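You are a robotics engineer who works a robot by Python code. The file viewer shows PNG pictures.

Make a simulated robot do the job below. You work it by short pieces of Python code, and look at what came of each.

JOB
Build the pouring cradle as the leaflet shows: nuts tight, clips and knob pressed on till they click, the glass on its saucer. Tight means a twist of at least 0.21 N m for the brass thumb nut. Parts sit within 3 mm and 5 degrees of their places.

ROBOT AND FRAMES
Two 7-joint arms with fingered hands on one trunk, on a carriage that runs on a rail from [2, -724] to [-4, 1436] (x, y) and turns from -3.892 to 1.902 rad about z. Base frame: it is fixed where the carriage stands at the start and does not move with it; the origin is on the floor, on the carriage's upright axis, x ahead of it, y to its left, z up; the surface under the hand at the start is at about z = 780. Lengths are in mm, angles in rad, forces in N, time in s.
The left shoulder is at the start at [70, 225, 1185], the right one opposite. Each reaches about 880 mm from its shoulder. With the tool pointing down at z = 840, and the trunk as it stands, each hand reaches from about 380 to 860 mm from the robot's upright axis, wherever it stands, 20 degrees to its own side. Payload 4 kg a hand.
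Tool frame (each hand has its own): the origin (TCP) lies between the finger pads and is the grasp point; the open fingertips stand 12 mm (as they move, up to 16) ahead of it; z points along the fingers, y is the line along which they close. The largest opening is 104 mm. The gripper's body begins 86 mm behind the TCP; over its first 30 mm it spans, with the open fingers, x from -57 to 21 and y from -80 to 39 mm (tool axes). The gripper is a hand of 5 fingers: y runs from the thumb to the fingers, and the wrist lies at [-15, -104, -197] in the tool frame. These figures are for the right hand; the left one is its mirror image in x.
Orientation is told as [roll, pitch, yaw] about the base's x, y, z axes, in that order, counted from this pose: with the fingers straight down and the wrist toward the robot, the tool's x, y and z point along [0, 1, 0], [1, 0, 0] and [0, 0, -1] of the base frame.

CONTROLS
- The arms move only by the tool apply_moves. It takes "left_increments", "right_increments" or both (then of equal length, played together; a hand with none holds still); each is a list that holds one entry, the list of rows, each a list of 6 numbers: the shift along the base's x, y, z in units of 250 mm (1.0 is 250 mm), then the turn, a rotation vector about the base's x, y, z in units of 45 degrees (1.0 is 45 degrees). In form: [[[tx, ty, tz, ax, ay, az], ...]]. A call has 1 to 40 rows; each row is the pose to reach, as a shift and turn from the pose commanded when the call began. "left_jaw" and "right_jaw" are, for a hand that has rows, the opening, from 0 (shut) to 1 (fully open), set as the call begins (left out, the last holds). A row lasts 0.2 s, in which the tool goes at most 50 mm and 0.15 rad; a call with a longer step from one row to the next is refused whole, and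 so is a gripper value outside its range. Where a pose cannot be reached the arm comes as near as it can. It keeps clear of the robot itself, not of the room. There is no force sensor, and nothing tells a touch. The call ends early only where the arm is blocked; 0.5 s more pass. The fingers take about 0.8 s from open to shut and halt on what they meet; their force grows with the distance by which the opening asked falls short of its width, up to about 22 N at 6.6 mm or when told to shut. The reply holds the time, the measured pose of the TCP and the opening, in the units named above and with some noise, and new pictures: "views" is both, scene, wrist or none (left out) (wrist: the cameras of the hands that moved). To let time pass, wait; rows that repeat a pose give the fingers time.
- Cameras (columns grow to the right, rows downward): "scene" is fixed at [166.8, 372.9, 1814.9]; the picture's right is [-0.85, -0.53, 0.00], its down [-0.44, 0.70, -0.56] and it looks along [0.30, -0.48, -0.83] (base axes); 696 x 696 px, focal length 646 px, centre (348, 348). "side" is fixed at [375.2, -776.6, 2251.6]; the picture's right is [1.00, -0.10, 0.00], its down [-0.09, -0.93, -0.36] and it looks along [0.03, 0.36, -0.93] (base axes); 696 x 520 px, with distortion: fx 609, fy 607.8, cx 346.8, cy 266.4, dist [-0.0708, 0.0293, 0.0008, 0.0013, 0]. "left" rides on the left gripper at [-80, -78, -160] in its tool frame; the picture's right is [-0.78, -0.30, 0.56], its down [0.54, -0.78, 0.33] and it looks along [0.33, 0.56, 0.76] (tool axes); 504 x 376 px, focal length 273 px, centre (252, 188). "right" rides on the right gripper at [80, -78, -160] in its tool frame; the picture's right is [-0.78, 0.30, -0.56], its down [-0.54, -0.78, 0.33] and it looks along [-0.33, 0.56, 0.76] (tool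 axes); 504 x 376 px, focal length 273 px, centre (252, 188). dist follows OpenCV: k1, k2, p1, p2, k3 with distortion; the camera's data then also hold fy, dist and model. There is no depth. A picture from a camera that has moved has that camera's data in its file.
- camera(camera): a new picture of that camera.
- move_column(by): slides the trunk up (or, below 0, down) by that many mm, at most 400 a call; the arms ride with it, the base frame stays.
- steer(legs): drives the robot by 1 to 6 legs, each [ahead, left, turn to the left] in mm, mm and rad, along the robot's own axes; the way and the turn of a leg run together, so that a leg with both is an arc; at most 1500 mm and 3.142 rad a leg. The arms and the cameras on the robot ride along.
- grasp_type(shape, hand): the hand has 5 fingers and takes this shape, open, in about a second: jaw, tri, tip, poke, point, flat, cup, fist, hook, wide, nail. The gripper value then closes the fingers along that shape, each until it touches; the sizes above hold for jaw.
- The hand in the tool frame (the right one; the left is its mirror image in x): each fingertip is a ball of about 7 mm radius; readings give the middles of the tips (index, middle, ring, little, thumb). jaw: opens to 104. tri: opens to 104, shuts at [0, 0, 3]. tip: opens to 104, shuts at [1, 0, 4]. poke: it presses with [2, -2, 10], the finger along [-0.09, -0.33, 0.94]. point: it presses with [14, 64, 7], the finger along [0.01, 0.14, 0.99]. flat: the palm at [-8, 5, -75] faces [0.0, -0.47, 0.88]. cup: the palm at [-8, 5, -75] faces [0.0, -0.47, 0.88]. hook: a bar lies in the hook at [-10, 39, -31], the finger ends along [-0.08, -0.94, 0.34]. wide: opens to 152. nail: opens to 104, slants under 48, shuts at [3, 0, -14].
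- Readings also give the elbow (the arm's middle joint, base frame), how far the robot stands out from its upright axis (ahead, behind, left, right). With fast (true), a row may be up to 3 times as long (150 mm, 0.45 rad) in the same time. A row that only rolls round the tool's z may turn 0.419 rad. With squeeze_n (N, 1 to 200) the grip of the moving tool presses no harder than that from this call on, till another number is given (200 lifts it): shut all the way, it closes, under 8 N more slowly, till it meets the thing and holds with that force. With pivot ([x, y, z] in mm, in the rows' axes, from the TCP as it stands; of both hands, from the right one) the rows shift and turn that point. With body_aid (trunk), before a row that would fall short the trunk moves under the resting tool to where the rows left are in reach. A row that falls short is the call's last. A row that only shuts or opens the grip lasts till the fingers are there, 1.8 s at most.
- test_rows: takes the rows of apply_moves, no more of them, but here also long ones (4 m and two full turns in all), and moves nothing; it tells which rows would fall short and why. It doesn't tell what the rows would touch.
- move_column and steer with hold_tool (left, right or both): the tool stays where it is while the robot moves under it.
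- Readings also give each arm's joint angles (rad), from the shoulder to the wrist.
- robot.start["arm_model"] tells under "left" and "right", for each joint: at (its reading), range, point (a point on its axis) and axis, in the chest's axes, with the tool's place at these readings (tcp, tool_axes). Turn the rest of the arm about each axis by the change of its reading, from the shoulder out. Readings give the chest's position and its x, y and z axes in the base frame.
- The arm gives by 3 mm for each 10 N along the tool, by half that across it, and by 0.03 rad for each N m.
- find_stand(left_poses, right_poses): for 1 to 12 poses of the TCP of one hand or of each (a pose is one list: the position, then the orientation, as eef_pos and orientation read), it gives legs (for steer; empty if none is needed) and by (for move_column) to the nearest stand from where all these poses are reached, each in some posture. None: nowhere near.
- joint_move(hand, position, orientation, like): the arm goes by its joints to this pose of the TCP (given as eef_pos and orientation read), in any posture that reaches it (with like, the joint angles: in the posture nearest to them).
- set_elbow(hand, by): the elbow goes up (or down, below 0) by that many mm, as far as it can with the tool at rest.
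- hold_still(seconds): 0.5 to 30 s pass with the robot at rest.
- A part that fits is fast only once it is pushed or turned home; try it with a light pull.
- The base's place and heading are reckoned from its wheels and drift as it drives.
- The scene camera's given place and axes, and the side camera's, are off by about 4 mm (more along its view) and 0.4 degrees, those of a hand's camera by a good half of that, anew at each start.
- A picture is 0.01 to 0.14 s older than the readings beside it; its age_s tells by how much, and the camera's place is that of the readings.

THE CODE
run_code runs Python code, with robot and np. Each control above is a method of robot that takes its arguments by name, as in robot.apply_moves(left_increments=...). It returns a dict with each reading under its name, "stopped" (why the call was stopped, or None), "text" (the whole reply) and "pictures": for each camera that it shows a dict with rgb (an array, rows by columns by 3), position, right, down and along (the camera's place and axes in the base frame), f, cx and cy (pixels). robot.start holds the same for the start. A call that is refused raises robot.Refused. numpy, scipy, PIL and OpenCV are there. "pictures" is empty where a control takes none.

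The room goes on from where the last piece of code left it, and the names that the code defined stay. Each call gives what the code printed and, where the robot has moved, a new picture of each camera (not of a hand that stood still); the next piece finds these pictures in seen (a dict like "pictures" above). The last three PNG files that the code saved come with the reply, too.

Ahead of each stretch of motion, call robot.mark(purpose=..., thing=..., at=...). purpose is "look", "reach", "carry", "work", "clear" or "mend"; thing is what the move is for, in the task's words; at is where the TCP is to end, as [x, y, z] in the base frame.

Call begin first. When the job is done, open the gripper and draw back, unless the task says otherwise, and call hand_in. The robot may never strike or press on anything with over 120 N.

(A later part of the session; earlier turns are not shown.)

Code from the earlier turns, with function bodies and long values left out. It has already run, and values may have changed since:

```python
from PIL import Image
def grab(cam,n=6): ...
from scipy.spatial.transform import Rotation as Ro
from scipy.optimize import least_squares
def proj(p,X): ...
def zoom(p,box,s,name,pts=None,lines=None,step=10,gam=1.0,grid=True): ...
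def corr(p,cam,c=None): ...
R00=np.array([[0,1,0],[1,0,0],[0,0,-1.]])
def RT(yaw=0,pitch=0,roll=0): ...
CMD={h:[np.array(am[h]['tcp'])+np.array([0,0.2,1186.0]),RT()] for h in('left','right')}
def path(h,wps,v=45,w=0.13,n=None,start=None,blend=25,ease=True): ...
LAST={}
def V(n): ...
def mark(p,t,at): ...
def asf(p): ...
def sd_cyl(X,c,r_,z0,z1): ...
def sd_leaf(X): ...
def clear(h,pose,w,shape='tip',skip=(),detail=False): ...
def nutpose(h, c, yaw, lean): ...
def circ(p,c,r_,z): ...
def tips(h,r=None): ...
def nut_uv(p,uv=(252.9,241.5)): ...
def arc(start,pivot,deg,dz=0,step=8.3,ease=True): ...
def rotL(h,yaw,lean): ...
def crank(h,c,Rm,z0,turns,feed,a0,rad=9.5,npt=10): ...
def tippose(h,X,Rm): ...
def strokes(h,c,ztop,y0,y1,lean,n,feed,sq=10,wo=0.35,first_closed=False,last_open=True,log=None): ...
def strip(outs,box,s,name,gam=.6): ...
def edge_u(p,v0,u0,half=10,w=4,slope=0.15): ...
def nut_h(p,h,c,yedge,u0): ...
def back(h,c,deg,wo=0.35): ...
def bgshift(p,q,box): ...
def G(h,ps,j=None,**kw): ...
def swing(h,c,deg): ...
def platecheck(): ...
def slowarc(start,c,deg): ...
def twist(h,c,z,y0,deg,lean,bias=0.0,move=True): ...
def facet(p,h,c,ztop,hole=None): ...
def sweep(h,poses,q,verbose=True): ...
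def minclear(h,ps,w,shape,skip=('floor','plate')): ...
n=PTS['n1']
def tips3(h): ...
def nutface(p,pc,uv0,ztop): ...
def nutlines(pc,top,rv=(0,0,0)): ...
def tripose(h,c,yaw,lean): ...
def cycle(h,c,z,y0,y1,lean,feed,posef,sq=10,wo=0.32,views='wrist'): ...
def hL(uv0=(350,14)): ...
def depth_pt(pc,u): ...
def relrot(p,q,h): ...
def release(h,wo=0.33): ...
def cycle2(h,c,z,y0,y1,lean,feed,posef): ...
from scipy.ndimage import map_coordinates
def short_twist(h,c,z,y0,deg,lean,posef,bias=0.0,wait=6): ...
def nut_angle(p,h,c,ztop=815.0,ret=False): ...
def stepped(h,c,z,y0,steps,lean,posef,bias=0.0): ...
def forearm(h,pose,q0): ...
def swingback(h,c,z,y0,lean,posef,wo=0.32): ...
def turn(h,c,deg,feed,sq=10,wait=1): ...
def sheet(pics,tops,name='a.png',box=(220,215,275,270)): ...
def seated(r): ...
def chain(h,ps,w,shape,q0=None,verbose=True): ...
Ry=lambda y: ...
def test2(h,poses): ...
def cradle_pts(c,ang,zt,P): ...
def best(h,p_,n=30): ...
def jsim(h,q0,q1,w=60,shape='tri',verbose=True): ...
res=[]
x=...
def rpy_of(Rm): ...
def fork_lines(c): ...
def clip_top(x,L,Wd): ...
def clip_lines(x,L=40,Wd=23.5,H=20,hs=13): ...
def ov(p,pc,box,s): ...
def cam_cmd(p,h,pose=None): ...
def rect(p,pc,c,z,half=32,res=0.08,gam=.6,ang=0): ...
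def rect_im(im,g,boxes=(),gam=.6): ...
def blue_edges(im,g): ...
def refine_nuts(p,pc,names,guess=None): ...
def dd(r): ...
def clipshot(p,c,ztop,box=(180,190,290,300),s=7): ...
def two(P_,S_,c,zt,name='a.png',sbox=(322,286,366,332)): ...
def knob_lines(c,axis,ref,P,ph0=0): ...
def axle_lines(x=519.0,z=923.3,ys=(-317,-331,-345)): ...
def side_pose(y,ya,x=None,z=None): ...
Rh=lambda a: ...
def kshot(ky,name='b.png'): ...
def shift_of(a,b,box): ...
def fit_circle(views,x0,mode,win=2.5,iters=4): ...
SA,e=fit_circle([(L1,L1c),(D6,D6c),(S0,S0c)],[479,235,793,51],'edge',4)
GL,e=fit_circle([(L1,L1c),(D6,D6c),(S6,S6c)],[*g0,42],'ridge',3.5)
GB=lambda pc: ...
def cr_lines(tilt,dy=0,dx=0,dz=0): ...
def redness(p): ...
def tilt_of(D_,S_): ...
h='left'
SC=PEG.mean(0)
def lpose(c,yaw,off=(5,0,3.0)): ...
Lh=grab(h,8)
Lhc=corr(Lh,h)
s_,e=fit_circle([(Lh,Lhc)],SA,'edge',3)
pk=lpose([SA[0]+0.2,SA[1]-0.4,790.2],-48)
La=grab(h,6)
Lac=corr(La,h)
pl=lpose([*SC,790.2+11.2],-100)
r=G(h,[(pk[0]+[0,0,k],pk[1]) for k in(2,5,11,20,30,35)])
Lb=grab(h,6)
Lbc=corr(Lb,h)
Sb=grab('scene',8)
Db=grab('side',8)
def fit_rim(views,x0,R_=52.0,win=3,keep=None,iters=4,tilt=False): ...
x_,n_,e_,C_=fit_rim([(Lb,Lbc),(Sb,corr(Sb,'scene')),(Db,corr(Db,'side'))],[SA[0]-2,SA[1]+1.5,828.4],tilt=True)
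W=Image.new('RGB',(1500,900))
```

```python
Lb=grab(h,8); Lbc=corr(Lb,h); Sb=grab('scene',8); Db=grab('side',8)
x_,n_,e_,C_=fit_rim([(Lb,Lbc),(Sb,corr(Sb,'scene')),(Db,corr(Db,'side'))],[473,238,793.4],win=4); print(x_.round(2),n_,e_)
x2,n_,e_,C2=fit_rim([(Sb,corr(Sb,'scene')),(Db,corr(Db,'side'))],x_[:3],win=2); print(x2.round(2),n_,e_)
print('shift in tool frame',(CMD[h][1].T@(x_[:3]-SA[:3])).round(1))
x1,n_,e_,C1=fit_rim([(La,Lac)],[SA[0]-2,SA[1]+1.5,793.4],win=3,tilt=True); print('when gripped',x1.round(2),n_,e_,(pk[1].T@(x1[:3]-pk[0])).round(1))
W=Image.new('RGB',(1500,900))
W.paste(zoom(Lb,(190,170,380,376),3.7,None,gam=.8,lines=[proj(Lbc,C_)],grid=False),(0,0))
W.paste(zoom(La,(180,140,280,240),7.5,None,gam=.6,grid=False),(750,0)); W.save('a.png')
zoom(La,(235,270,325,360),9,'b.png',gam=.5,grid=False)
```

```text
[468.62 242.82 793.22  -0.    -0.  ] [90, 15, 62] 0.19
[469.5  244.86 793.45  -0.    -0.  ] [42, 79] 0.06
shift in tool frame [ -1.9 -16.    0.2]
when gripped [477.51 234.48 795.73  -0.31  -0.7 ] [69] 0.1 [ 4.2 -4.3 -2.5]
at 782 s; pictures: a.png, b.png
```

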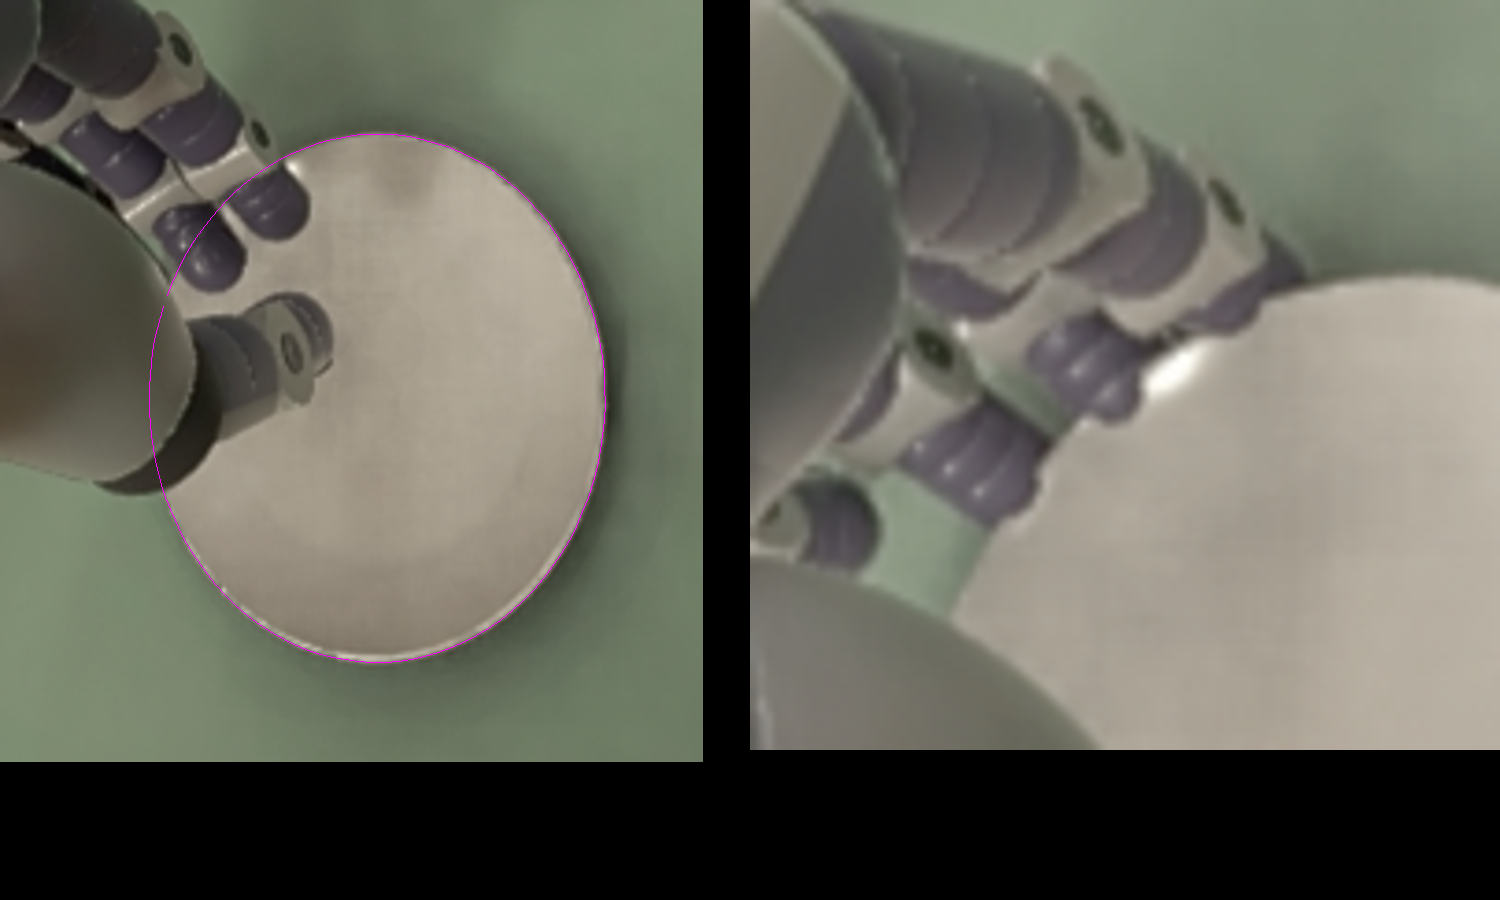

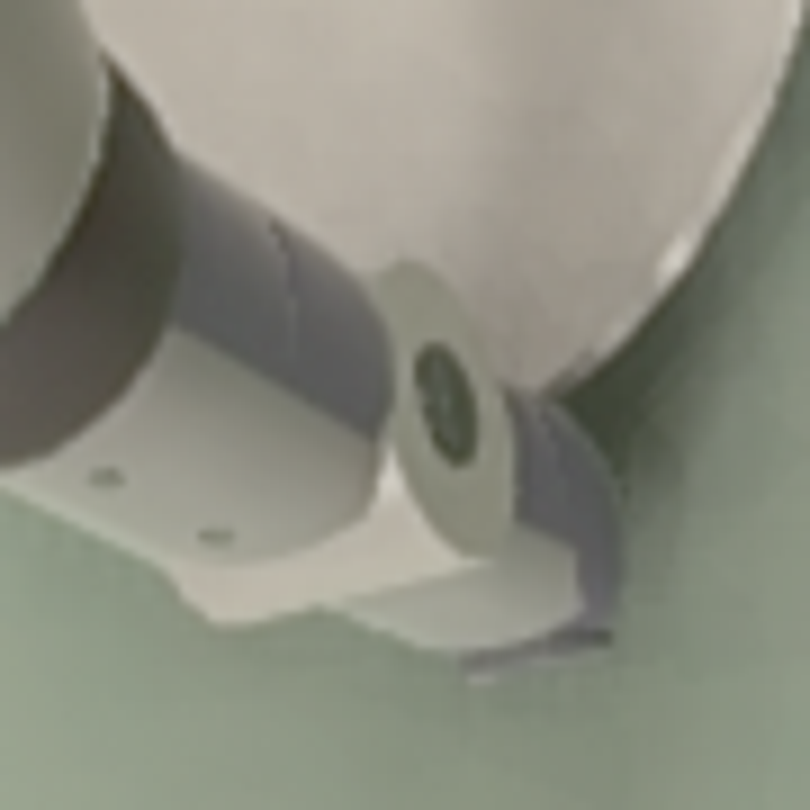

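```python
SB_=np.array([469.1,243.8,793.4])
def spose(c,yaw,z,off=(5,-3)):
    # thumb side down 1.8 deg, ring-finger side down 3 deg
    Rm=RT(yaw)@Ro.from_euler('xy',[-1.8,-3.0],degrees=True).as_matrix()
    p=np.array([c[0],c[1],0.])-RT(yaw)@np.array([off[0],off[1],0]); p[2]=z; return p,Rm
pk=spose(SB_,-48,791.2)
T5=np.array([[-6.2,52.9,3.6],[10.6,51.4,4.2],[27.8,48.9,0.3],[43.4,46.7,-14.0],[-0.5,-58.8,2.0]])
print('tip heights over the table',((pk[0]+T5@pk[1].T)[:,2]-781.5).round(1))
```

```text
tip heights over the table [ 8.1  6.6  9.5 22.9  5.9]
at 782 s; pictures: none, as the robot has not moved
```

```python
pk=spose(SB_,-48,791.4); cur=tuple(CMD[h])
mark('mend','saucer',pk[0])
top_=(pk[0]+[0,0,34],pk[1])
ps=path(h,[top_],n=5)+path(h,[pk],start=top_,v=12)
r=G(h,ps,0.79); print(r['left_fingertips'])
L0_=grab(h,4)
r=G(h,[pk]*6,0.0,squeeze_n=20); print(r['left_fingertips'])
La=grab(h,6); Lac=corr(La,h)
x1,n_,e_,C1=fit_rim([(La,Lac)],SB_,win=3,tilt=True); print('when gripped',x1.round(2),n_,e_,(pk[1].T@(x1[:3]-pk[0])).round(1))
if 88<r['left_width']<108:
    r=G(h,[(pk[0]+[0,0,k],pk[1]) for k in(1,2.5,4,6,8,9)]); print(r['left_fingertips'])
Lb=grab(h,6)
W=Image.new('RGB',(1800,750))
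for i,p in enumerate((L0_,La,Lb)): W.paste(zoom(p,(170,140,360,376),3.1,None,gam=.8,lines=[proj(Lac,C1)],grid=False),(600*i,0))
W.save('a.png')
```

```text
t 784.8 stopped None chest [1.0, 1.0, 1178.9]
left [467.3 238.1 790.8] d [-0.09 -0.12 -0.6 ] drot [ 0.08  0.12 -0.05] w 121.2 q [0.075, 0.468, 0.0, 1.927, -2.199, 1.438, 2.552]
[[-5.9, 67.0, -1.9], [11.1, 67.1, -0.2], [27.3, 67.1, -3.5], [42.6, 63.5, -24.6], [0.0, -66.8, -3.0]]
t 786.9 stopped None chest [0.7, 0.9, 1178.9]
left [467.1 238.9 791.9] d [-0.29  0.68  0.5 ] drot [ 0.37  0.22 -0.05] w 96.2 q [0.077, 0.469, -0.002, 1.929, -2.199, 1.442, 2.555]
[[-6.0, 52.3, 4.4], [10.8, 50.3, 3.0], [28.2, 47.1, 0.6], [42.6, 47.8, -14.5], [0.2, -58.3, 1.7]]
when gripped [468.41 243.85 795.59  -1.19  -2.69] [68] 0.1 [ 4.3 -3.4 -4.5]
t 788.6 stopped None chest [0.4, 0.3, 1178.8]
left [466.9 238.2 799.3] d [-0.49 -0.02 -1.1 ] drot [ 0.15 -0.05  0.01] w 37.2 q [0.086, 0.473, 0.003, 1.944, -2.194, 1.456, 2.569]
[[-6.2, 27.0, 3.1], [11.8, 36.9, 3.8], [26.6, 39.8, 1.3], [42.0, 40.6, -12.5], [-1.1, -19.5, 3.9]]
at 790 s; pictures: scene, left, side, a.png
```

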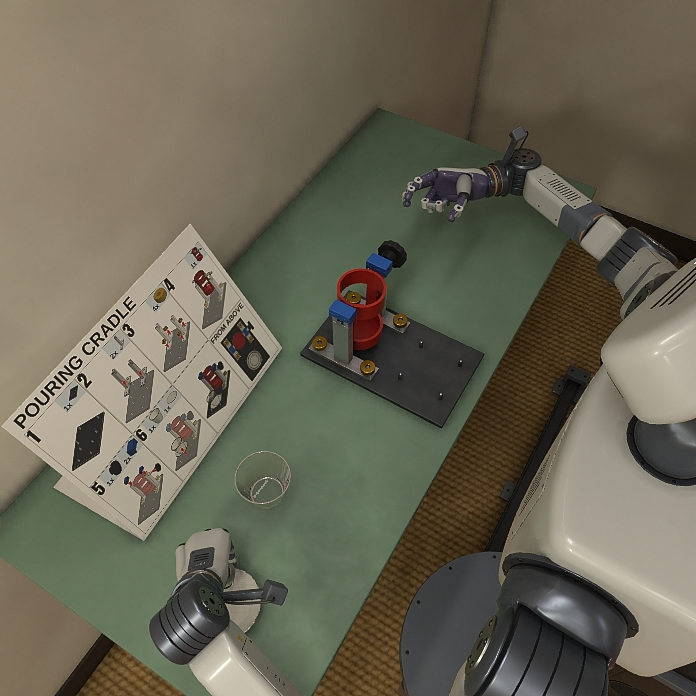

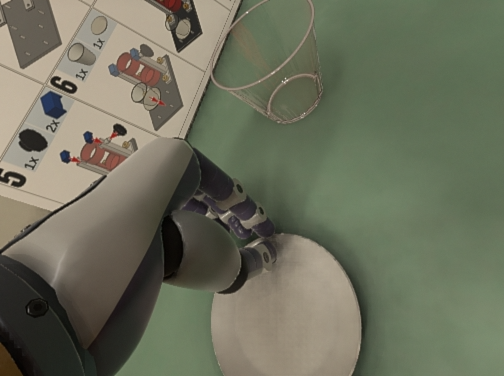

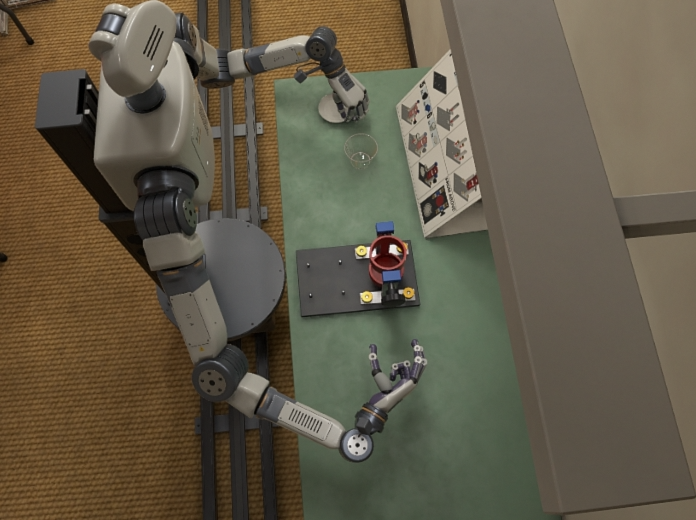

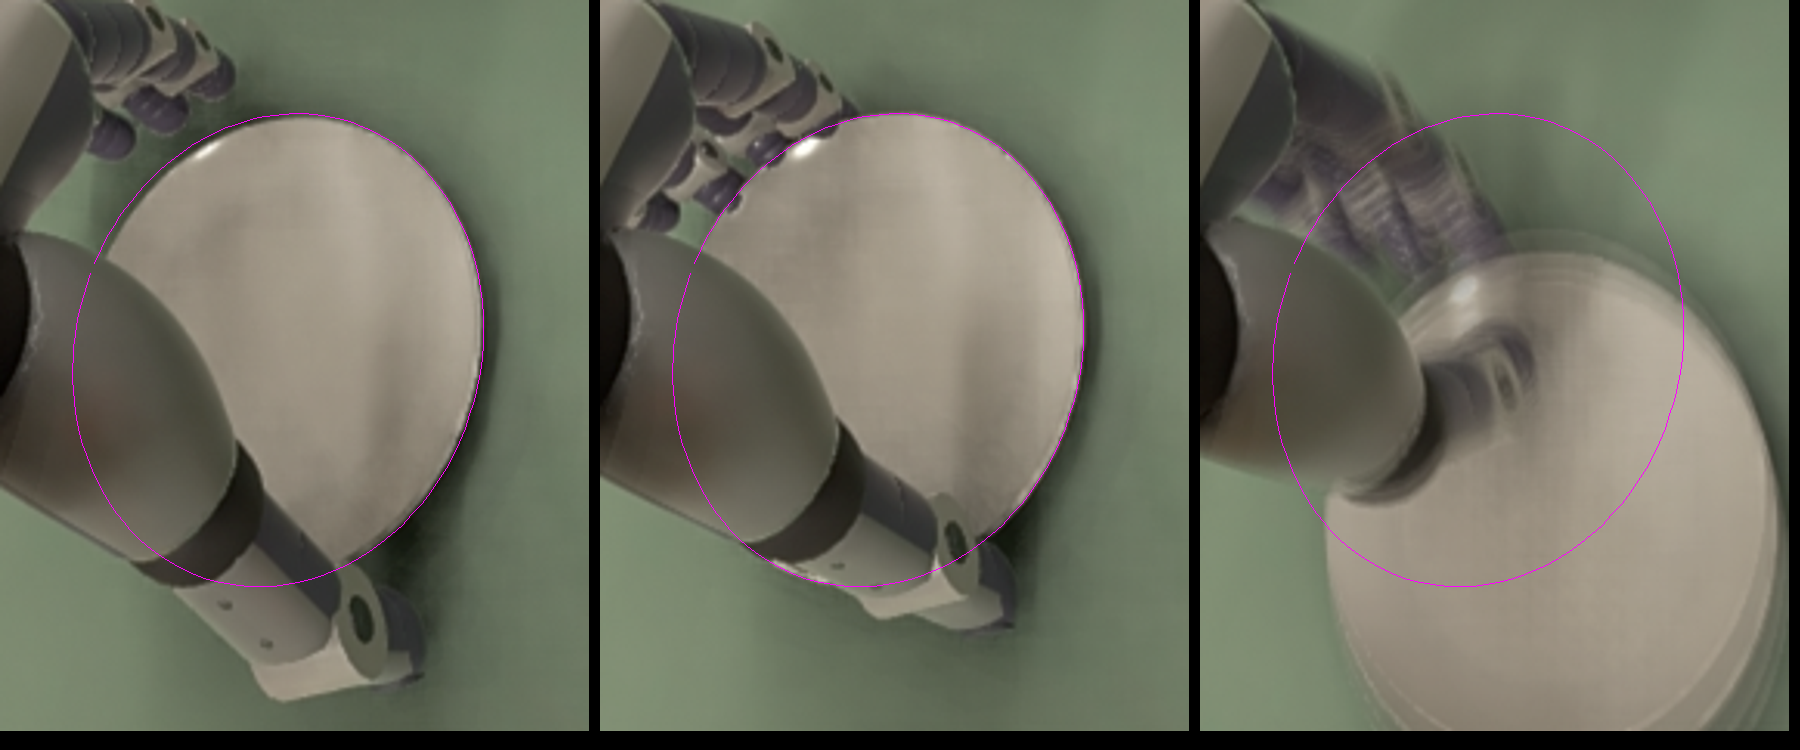

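```python
print(test2(h,[tuple(CMD[h])]))
Lb=grab(h,8); Lbc=corr(Lb,h); Sb=grab('scene',8); Db=grab('side',8)
x_,n_,e_,C_=fit_rim([(Lb,Lbc),(Sb,corr(Sb,'scene')),(Db,corr(Db,'side'))],[438,274,793.4],win=5,tilt=True,iters=6); print(x_.round(2),n_,e_)
print('in tool frame',(CMD[h][1].T@(x_[:3]-CMD[h][0])).round(1))
W=Image.new('RGB',(1700,800))
W.paste(zoom(Lb,(180,170,380,376),3.7,None,gam=.8,lines=[proj(Lbc,C_)],grid=False),(0,0))
W.paste(zoom(Sb,(170,520,290,650),4,None,gam=.8,lines=[proj(corr(Sb,'scene'),C_)],grid=False),(750,0))
W.paste(zoom(Db,(310,80,375,135),7,None,gam=.8,lines=[proj(corr(Db,'side'),C_)],grid=False),(1240,0))
Rv=grab('right',8); W.paste(zoom(Rv,(110,270,200,360),4.5,None,gam=.8,grid=False),(1240,390))
W.save('a.png')
zoom(Lb,(215,200,305,290),10,'b.png',gam=.6,grid=False)
```

```text
every row is in reach
left fingertips at the last pose, as now bent (base frame): [[467.0, 229.0, 795.0], [486.0, 234.0, 796.0], [503.0, 240.0, 798.0], [516.0, 248.0, 810.0], [462.0, 244.0, 797.0]]
[442.91 278.57 794.84   0.35   0.21] [65, 24, 56] 0.11
in tool frame [  9.1 -46.5   3.6]
at 790 s; pictures: scene, side, a.png, b.png
```

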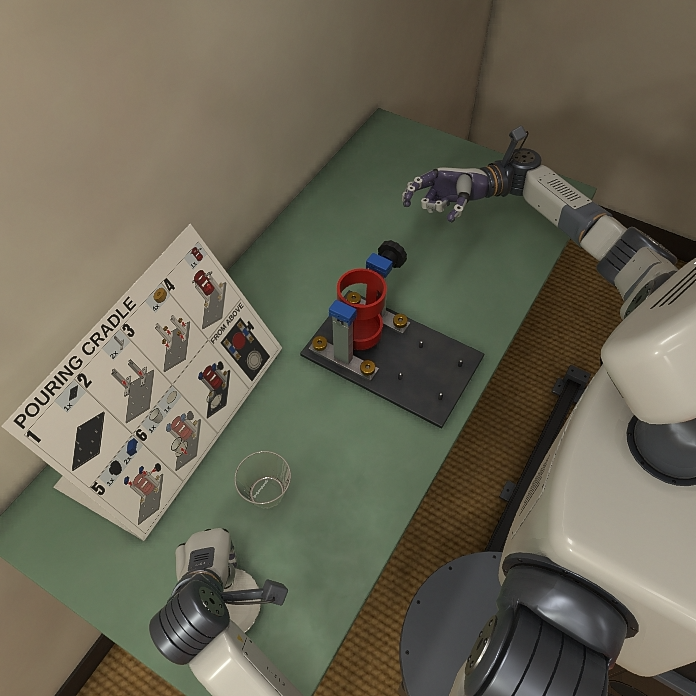

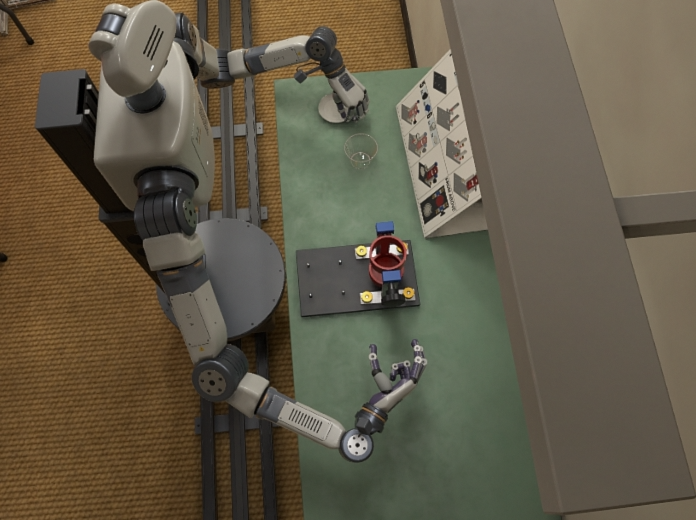

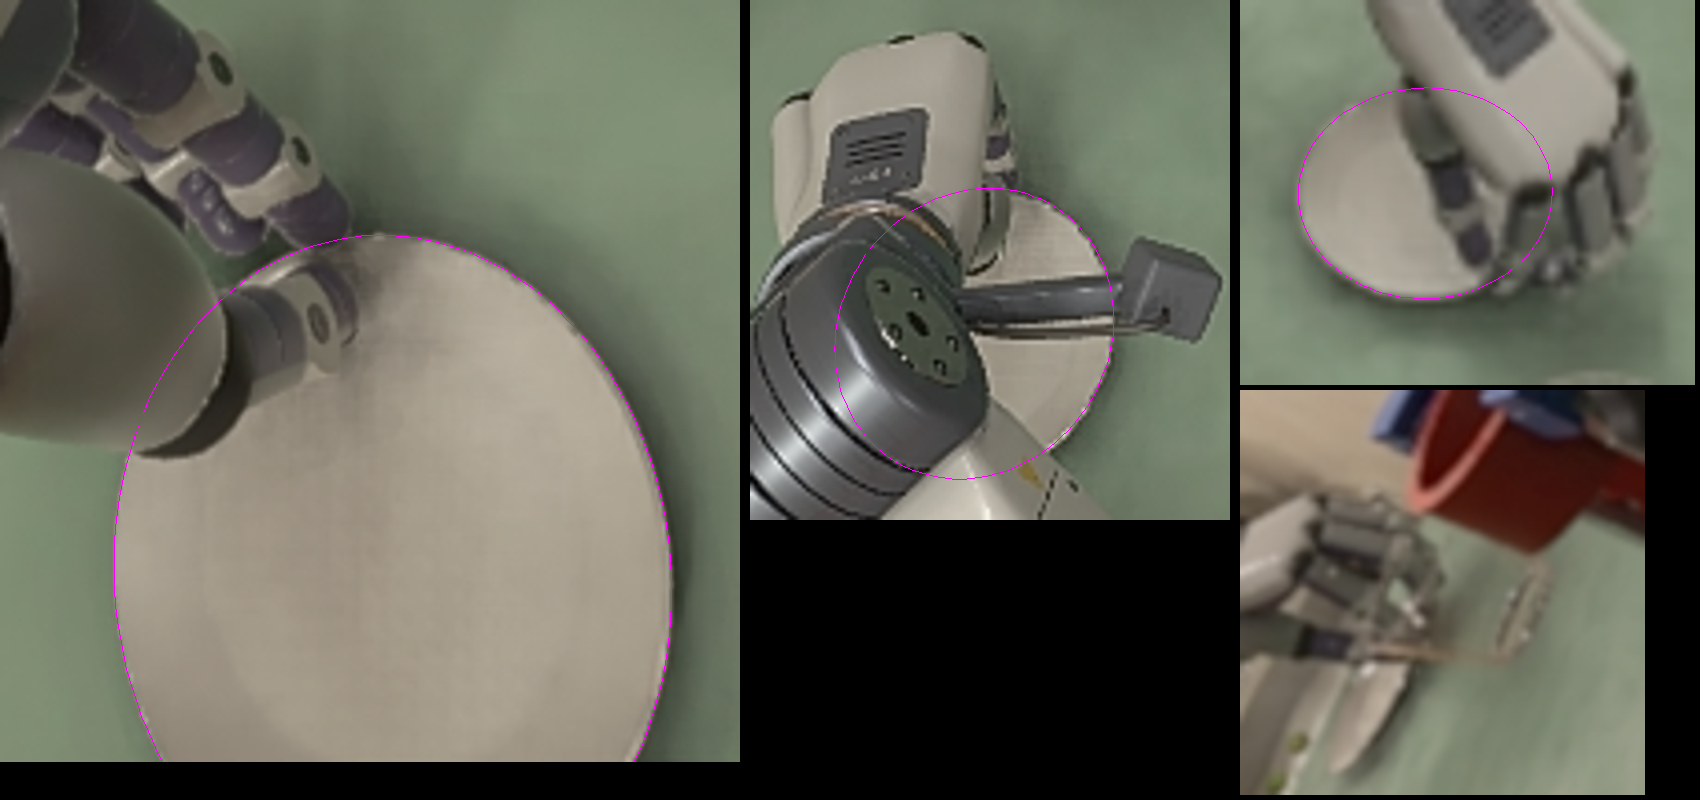

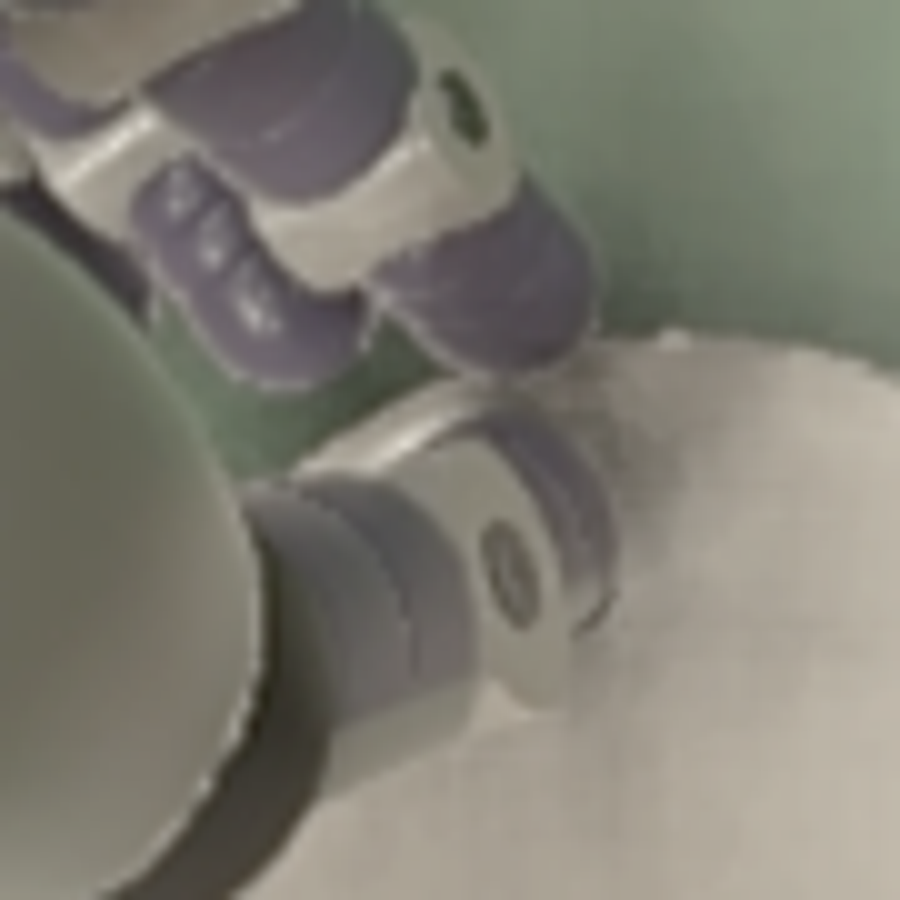

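```python
import inspect
S=grab('scene',4); D=grab('side',4); Lp=grab('left',3)
Image.fromarray(S['rgb']).save('a.png')
Image.fromarray(Lp['rgb']).resize((1008,752),Image.BICUBIC).save('b.png')
uv=proj(corr(S,'scene'),[[442.9,278.6,790]])[0]
zoom(S,[uv[0]-70,uv[1]-70,uv[0]+70,uv[1]+70],6,'c.png',grid=False)
print(LAST.keys())
for k in LAST:
    if 'left' in k: print(k,LAST[k])
```

```text
dict_keys(['stopped', 't', 'left_eef_pos', 'left_orientation', 'left_width', 'left_shape', 'left_fingertips', 'left_joint angles', 'left_elbow', 'right_eef_pos', 'right_orientation', 'right_width', 'right_shape', 'right_fingertips', 'right_joint angles', 'right_elbow', 'trunk travel left (down, up)', 'robot x, y, heading', 'stands out', 'chest position', 'chest axes', "left joints allow a turn about the tool's z of", "right joints allow a turn about the tool's z of"])
left_eef_pos [466.9, 238.2, 799.3]
left_orientation [-0.05, -0.03, -0.836]
left_width 37.2
left_shape wide
left_fingertips [[-6.2, 27.0, 3.1], [11.8, 36.9, 3.8], [26.6, 39.8, 1.3], [42.0, 40.6, -12.5], [-1.1, -19.5, 3.9]]
left_joint angles [0.086, 0.473, 0.003, 1.944, -2.194, 1.456, 2.569]
left_elbow [115.8, 377.7, 876.8]
trunk travel left (down, up) [-674.0, 266.0]
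left joints allow a turn about the tool's z of [6.109, -0.698]
at 790 s; pictures: a.png, b.png, c.png
```

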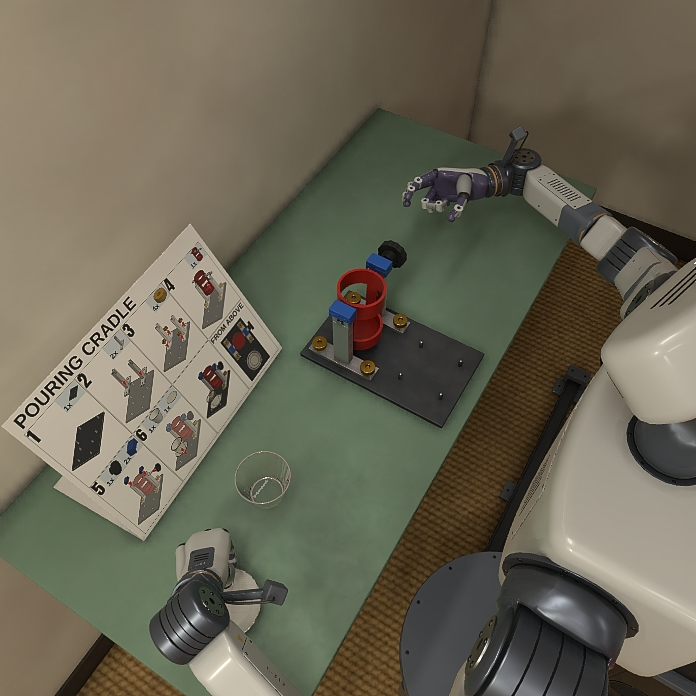

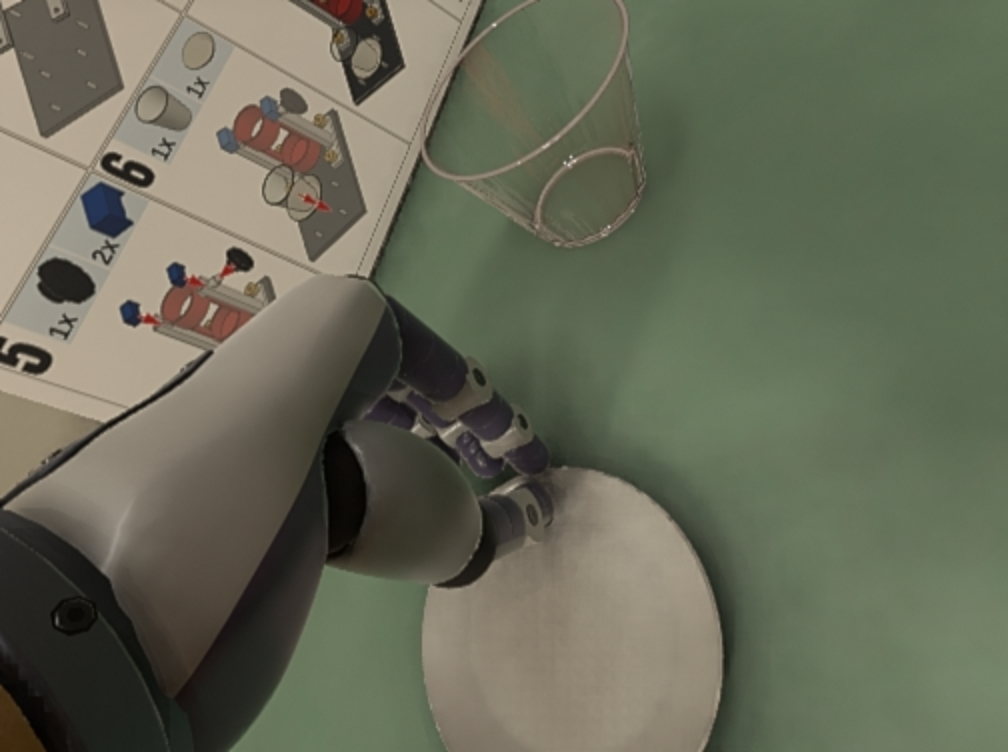

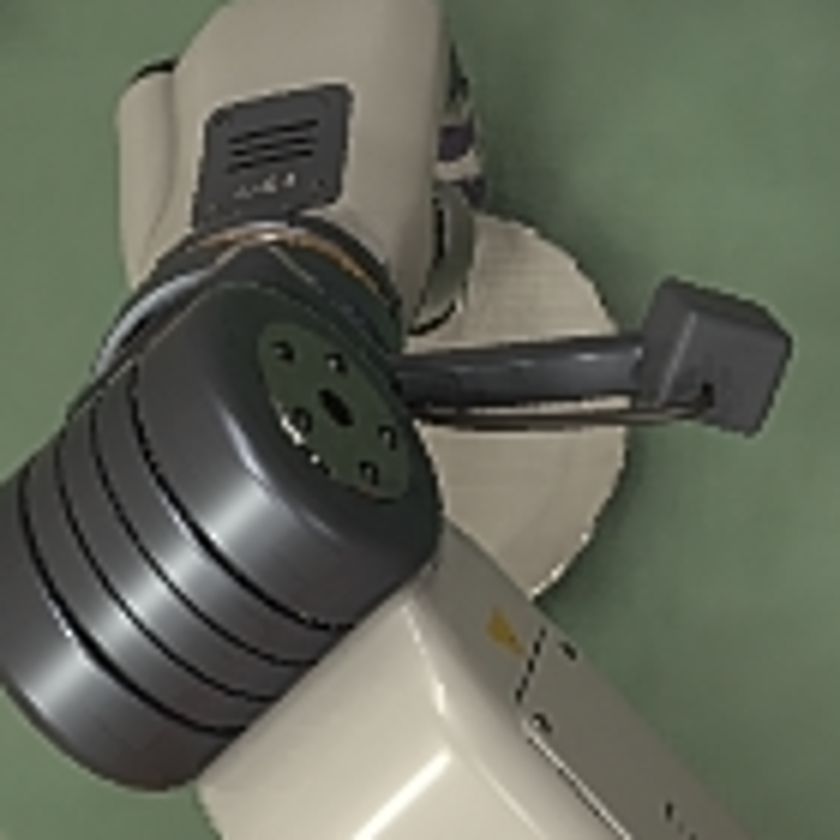

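```python
def rd(h,n=4):
    P=[];O=[];T=[];W=[]
    for i in range(n):
        r=robot.camera(camera=h); P.append(r[h+'_eef_pos']); O.append(r[h+'_orientation']); T.append(r[h+'_fingertips']); W.append(r[h+'_width'])
    p=np.mean(P,0); Rm=Ro.from_euler('xyz',np.mean(O,0)).as_matrix()@R00; T=np.mean(T,0)
    return p,Rm,T,p+T@Rm.T,np.mean(W),r
np.set_printoptions(precision=1,suppress=True)
p,Rm,T,TB,W,r=rd('left')
print(r['t'],p,p-CMD['left'][0],W); print(T); print(TB)
x,n,res,C=fit_rim([(Lp,corr(Lp,'left')),(S,corr(S,'scene')),(D,corr(D,'side'))],[442.9,278.6,793.4]); print(x,n,res)
zoom(Lp,[190,200,380,376],5,'a.png',lines=[proj(corr(Lp,'left'),C)],grid=False)
uv=proj(corr(D,'side'),[[442.9,278.6,790]])[0]
zoom(D,[uv[0]-60,uv[1]-60,uv[0]+60,uv[1]+60],7,'b.png',grid=False)
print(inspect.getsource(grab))
```

```text
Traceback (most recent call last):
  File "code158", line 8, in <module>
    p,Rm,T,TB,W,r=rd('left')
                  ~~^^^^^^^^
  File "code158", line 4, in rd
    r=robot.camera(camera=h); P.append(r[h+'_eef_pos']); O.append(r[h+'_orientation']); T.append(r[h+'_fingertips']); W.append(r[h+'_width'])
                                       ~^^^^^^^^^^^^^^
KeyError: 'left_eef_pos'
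at 790 s; pictures: none, as the robot has not moved
```

```python
r=robot.camera(camera='left'); print(r.keys(), r['text'])
x,n,res,C=fit_rim([(Lp,corr(Lp,'left')),(S,corr(S,'scene')),(D,corr(D,'side'))],[442.9,278.6,793.4]); print(x,n,res)
zoom(Lp,[190,200,380,376],5,'a.png',lines=[proj(corr(Lp,'left'),C)],grid=False)
uv=proj(corr(D,'side'),[[442.9,278.6,790]])[0]
zoom(D,[uv[0]-60,uv[1]-60,uv[0]+60,uv[1]+60],7,'b.png',grid=False)
```

```text
dict_keys(['stopped', 'text', 'taken', 'pictures']) taken
[442.9 278.6 794.8   0.    0. ] [63, 26, 56] 0.14
at 790 s; pictures: a.png, b.png
```

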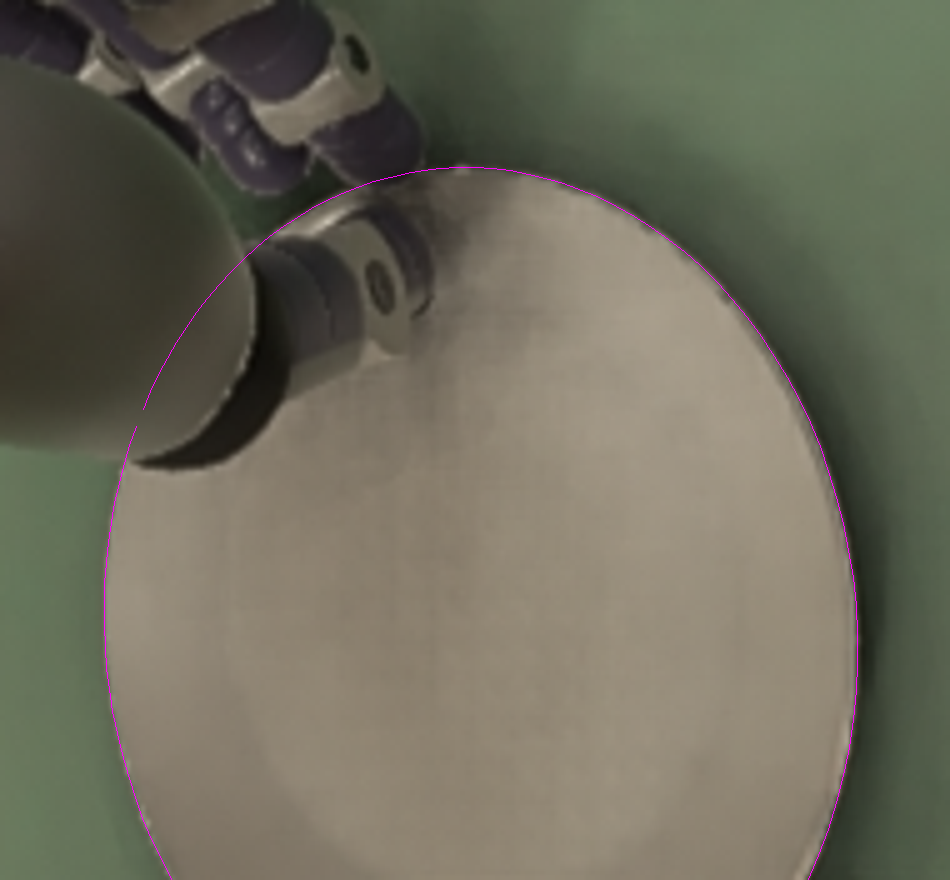

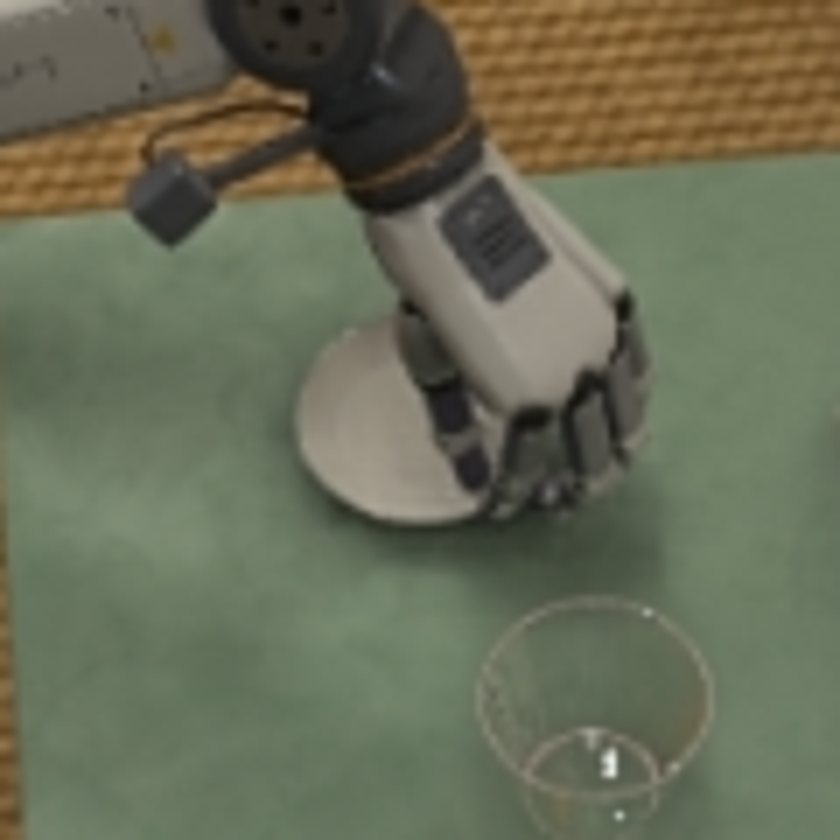

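```python
def tips(r,h='left'):
    p=np.array(r[h+'_eef_pos']); Rm=Ro.from_euler('xyz',r[h+'_orientation']).as_matrix()@R00; T=np.array(r[h+'_fingertips'])
    TB=p+T@Rm.T
    print('tool',T.round(1).tolist()); print('base',TB.round(1).tolist()); return TB
def spose2(c,yaw,z,off=(4,0),tx=-1.2,ty=-2.0):
    Rm=RT(yaw)@Ro.from_euler('xy',[tx,ty],degrees=True).as_matrix()
    p=np.array([c[0],c[1],0.])-RT(yaw)@np.array([off[0],off[1],0]); p[2]=z; return p,Rm
SB_=np.array([442.9,278.6])
h='left'
P0=CMD[h]; Pg=spose2(SB_,-48,792.5)
mark('mend','saucer',Pg[0])
ps=path(h,[(P0[0]+[0,0,12],P0[1]),(Pg[0]+[0,0,20],Pg[1]),Pg],v=9,n=13,blend=6)
r=G(h,ps,0.76,squeeze_n=5)
TB=tips(r); print(np.hypot(*(TB[:,:2]-SB_).T))
```

```text
t 792.8 stopped None chest [0.3, 0.2, 1178.8]
left [438.8 275.1 792.3] d [-1.1 -0.8 -0.2] drot [0.  0.2 0.3] w 113.9 q [-0.03, 0.515, 0.113, 1.979, -2.136, 1.45, 2.494]
tool [[-5.4, 59.7, 2.3], [11.3, 65.6, 0.2], [27.9, 65.0, -1.8], [43.1, 62.5, -23.2], [-0.6, -65.2, -2.0]]
base [[475.0, 227.3, 791.3], [491.3, 234.2, 792.9], [503.2, 245.9, 794.2], [513.1, 258.8, 815.0], [394.5, 323.0, 793.1]]
[60.5 65.7 68.6 72.9 65.7]
at 793 s; pictures: scene, left, side
```

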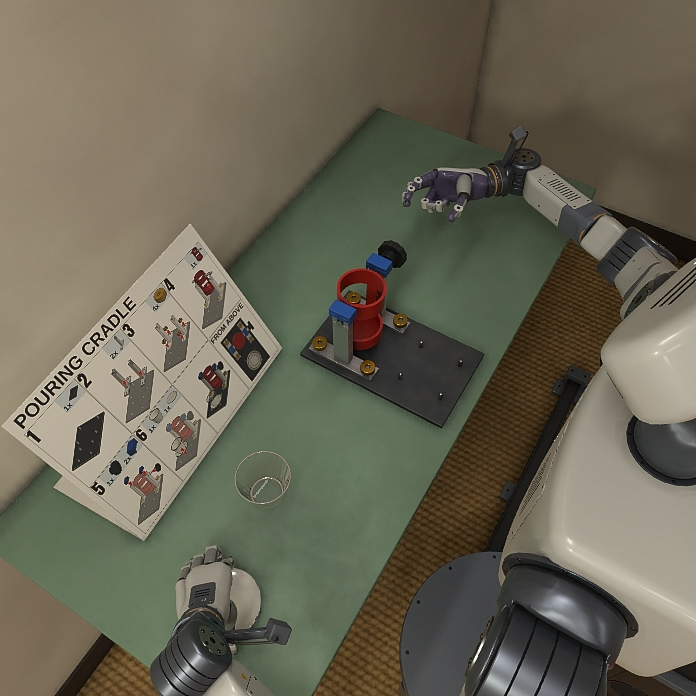

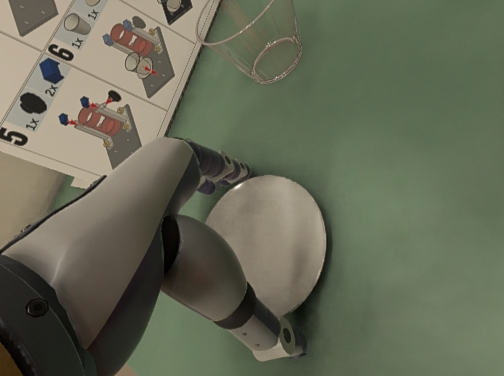

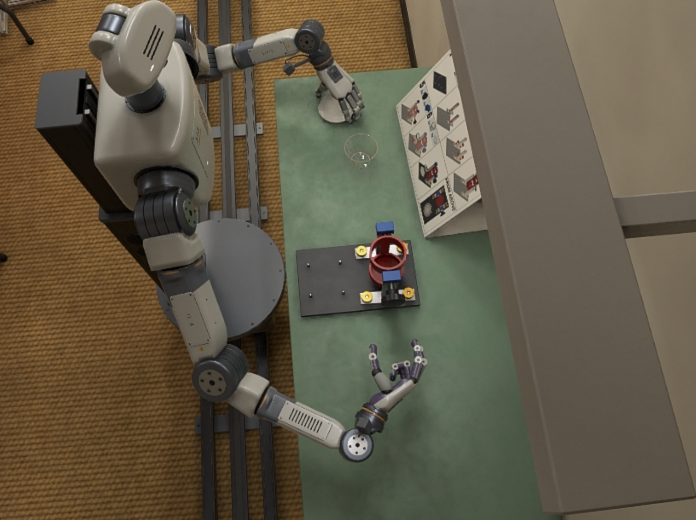

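```python
Pg2=(Pg[0]+[0.5,0.3,-1.5],Pg[1])
mark('mend','saucer',Pg2[0])
r=G(h,path(h,[Pg2],n=4),0.0,squeeze_n=5)
TB=tips(r); print(np.hypot(*(TB[:,:2]-SB_).T))
Lp=grab('left',2); zoom(Lp,[170,140,360,376],4,'a.png',grid=False,gam=.75)
```

```text
t 794.4 stopped None chest [0.0, 0.1, 1178.8]
left [439.3 275.2 791.9] d [-1.1 -1.   0.9] drot [0.1 0.  0.2] w 100.0 q [-0.028, 0.515, 0.112, 1.977, -2.138, 1.449, 2.491]
tool [[-6.0, 54.9, 3.8], [11.3, 53.1, 4.7], [27.1, 51.2, -0.1], [42.9, 50.7, -16.2], [-1.2, -59.7, 2.2]]
base [[471.7, 230.4, 789.3], [483.3, 243.3, 787.8], [493.8, 255.5, 792.1], [505.3, 267.0, 807.6], [398.3, 318.5, 788.6]]
[56.2 53.6 55.9 63.5 59.9]
at 794 s; pictures: scene, left, side, a.png
```

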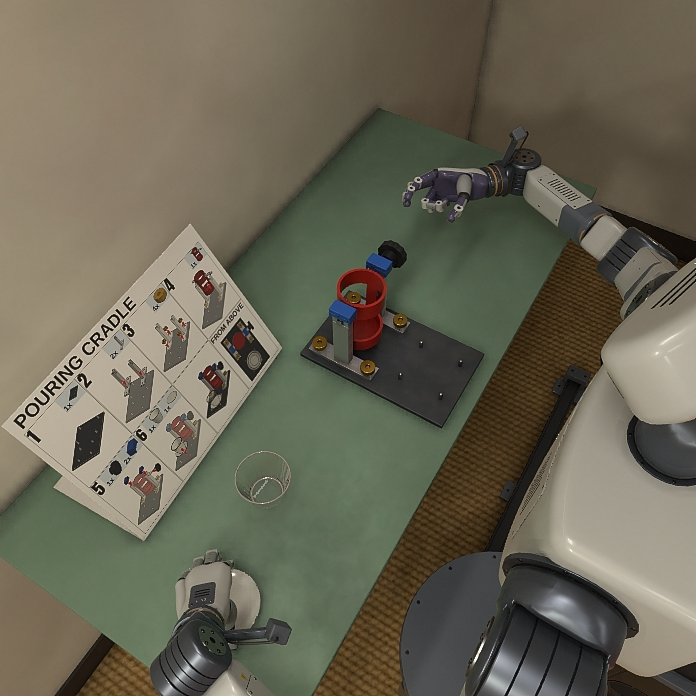

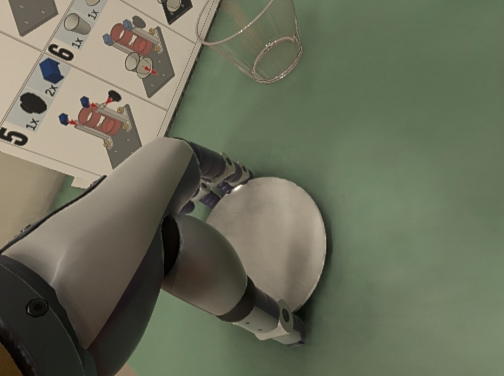

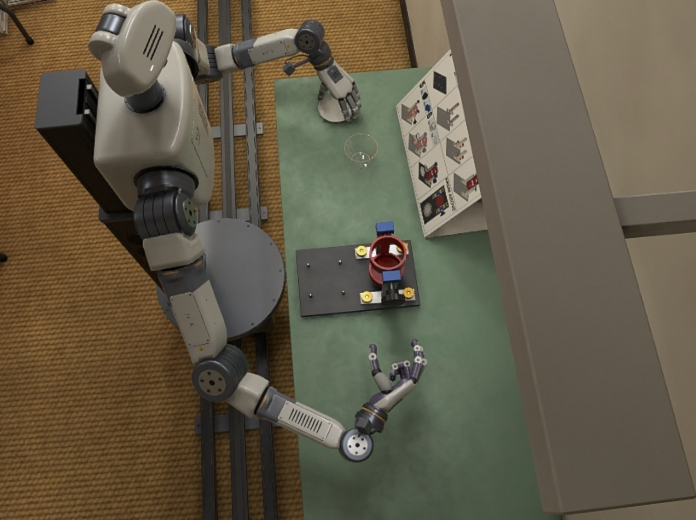

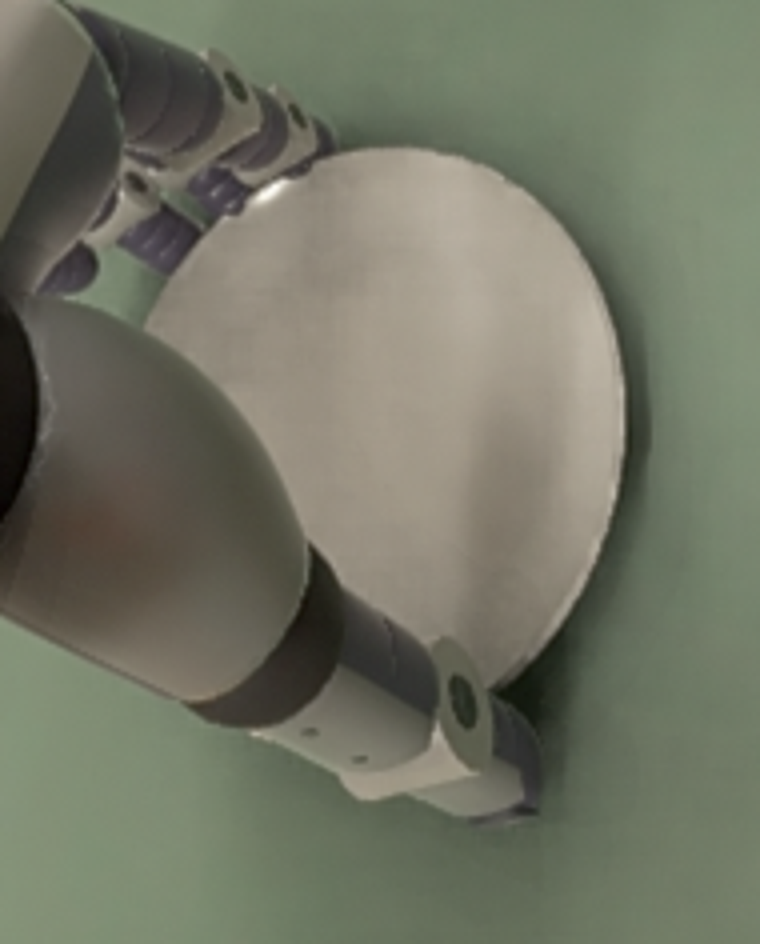

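```python
Lp=grab('left',3); S=grab('scene',3); D=grab('side',3)
Lc=corr(Lp,'left')
x,n,res,C=fit_rim([(Lp,Lc),(S,corr(S,'scene')),(D,corr(D,'side'))],[441.5,280,794],tilt=True); print(x,n,res)
print(np.hypot(*(TB[:,:2]-x[:2]).T))
def sph(pc,c,r_):
    d=c-pc['position']; d/=np.linalg.norm(d); a=np.cross(d,[0,0,1]); a/=np.linalg.norm(a); b=np.cross(d,a)
    return proj(pc,[c+r_*(a*np.cos(t)+b*np.sin(t)) for t in np.linspace(0,2*np.pi,30)])
zoom(Lp,[190,150,340,360],5,'a.png',lines=[proj(Lc,C)]+[sph(Lc,t,7.5) for t in TB],grid=False,gam=.7)
Lref=Lp; xref=x
```

```text
[440.6 280.4 795.3   0.6   0.4] [70, 15, 41] 0.18
[58.9 56.6 58.7 66.1 56.9]
at 794 s; pictures: a.png
```

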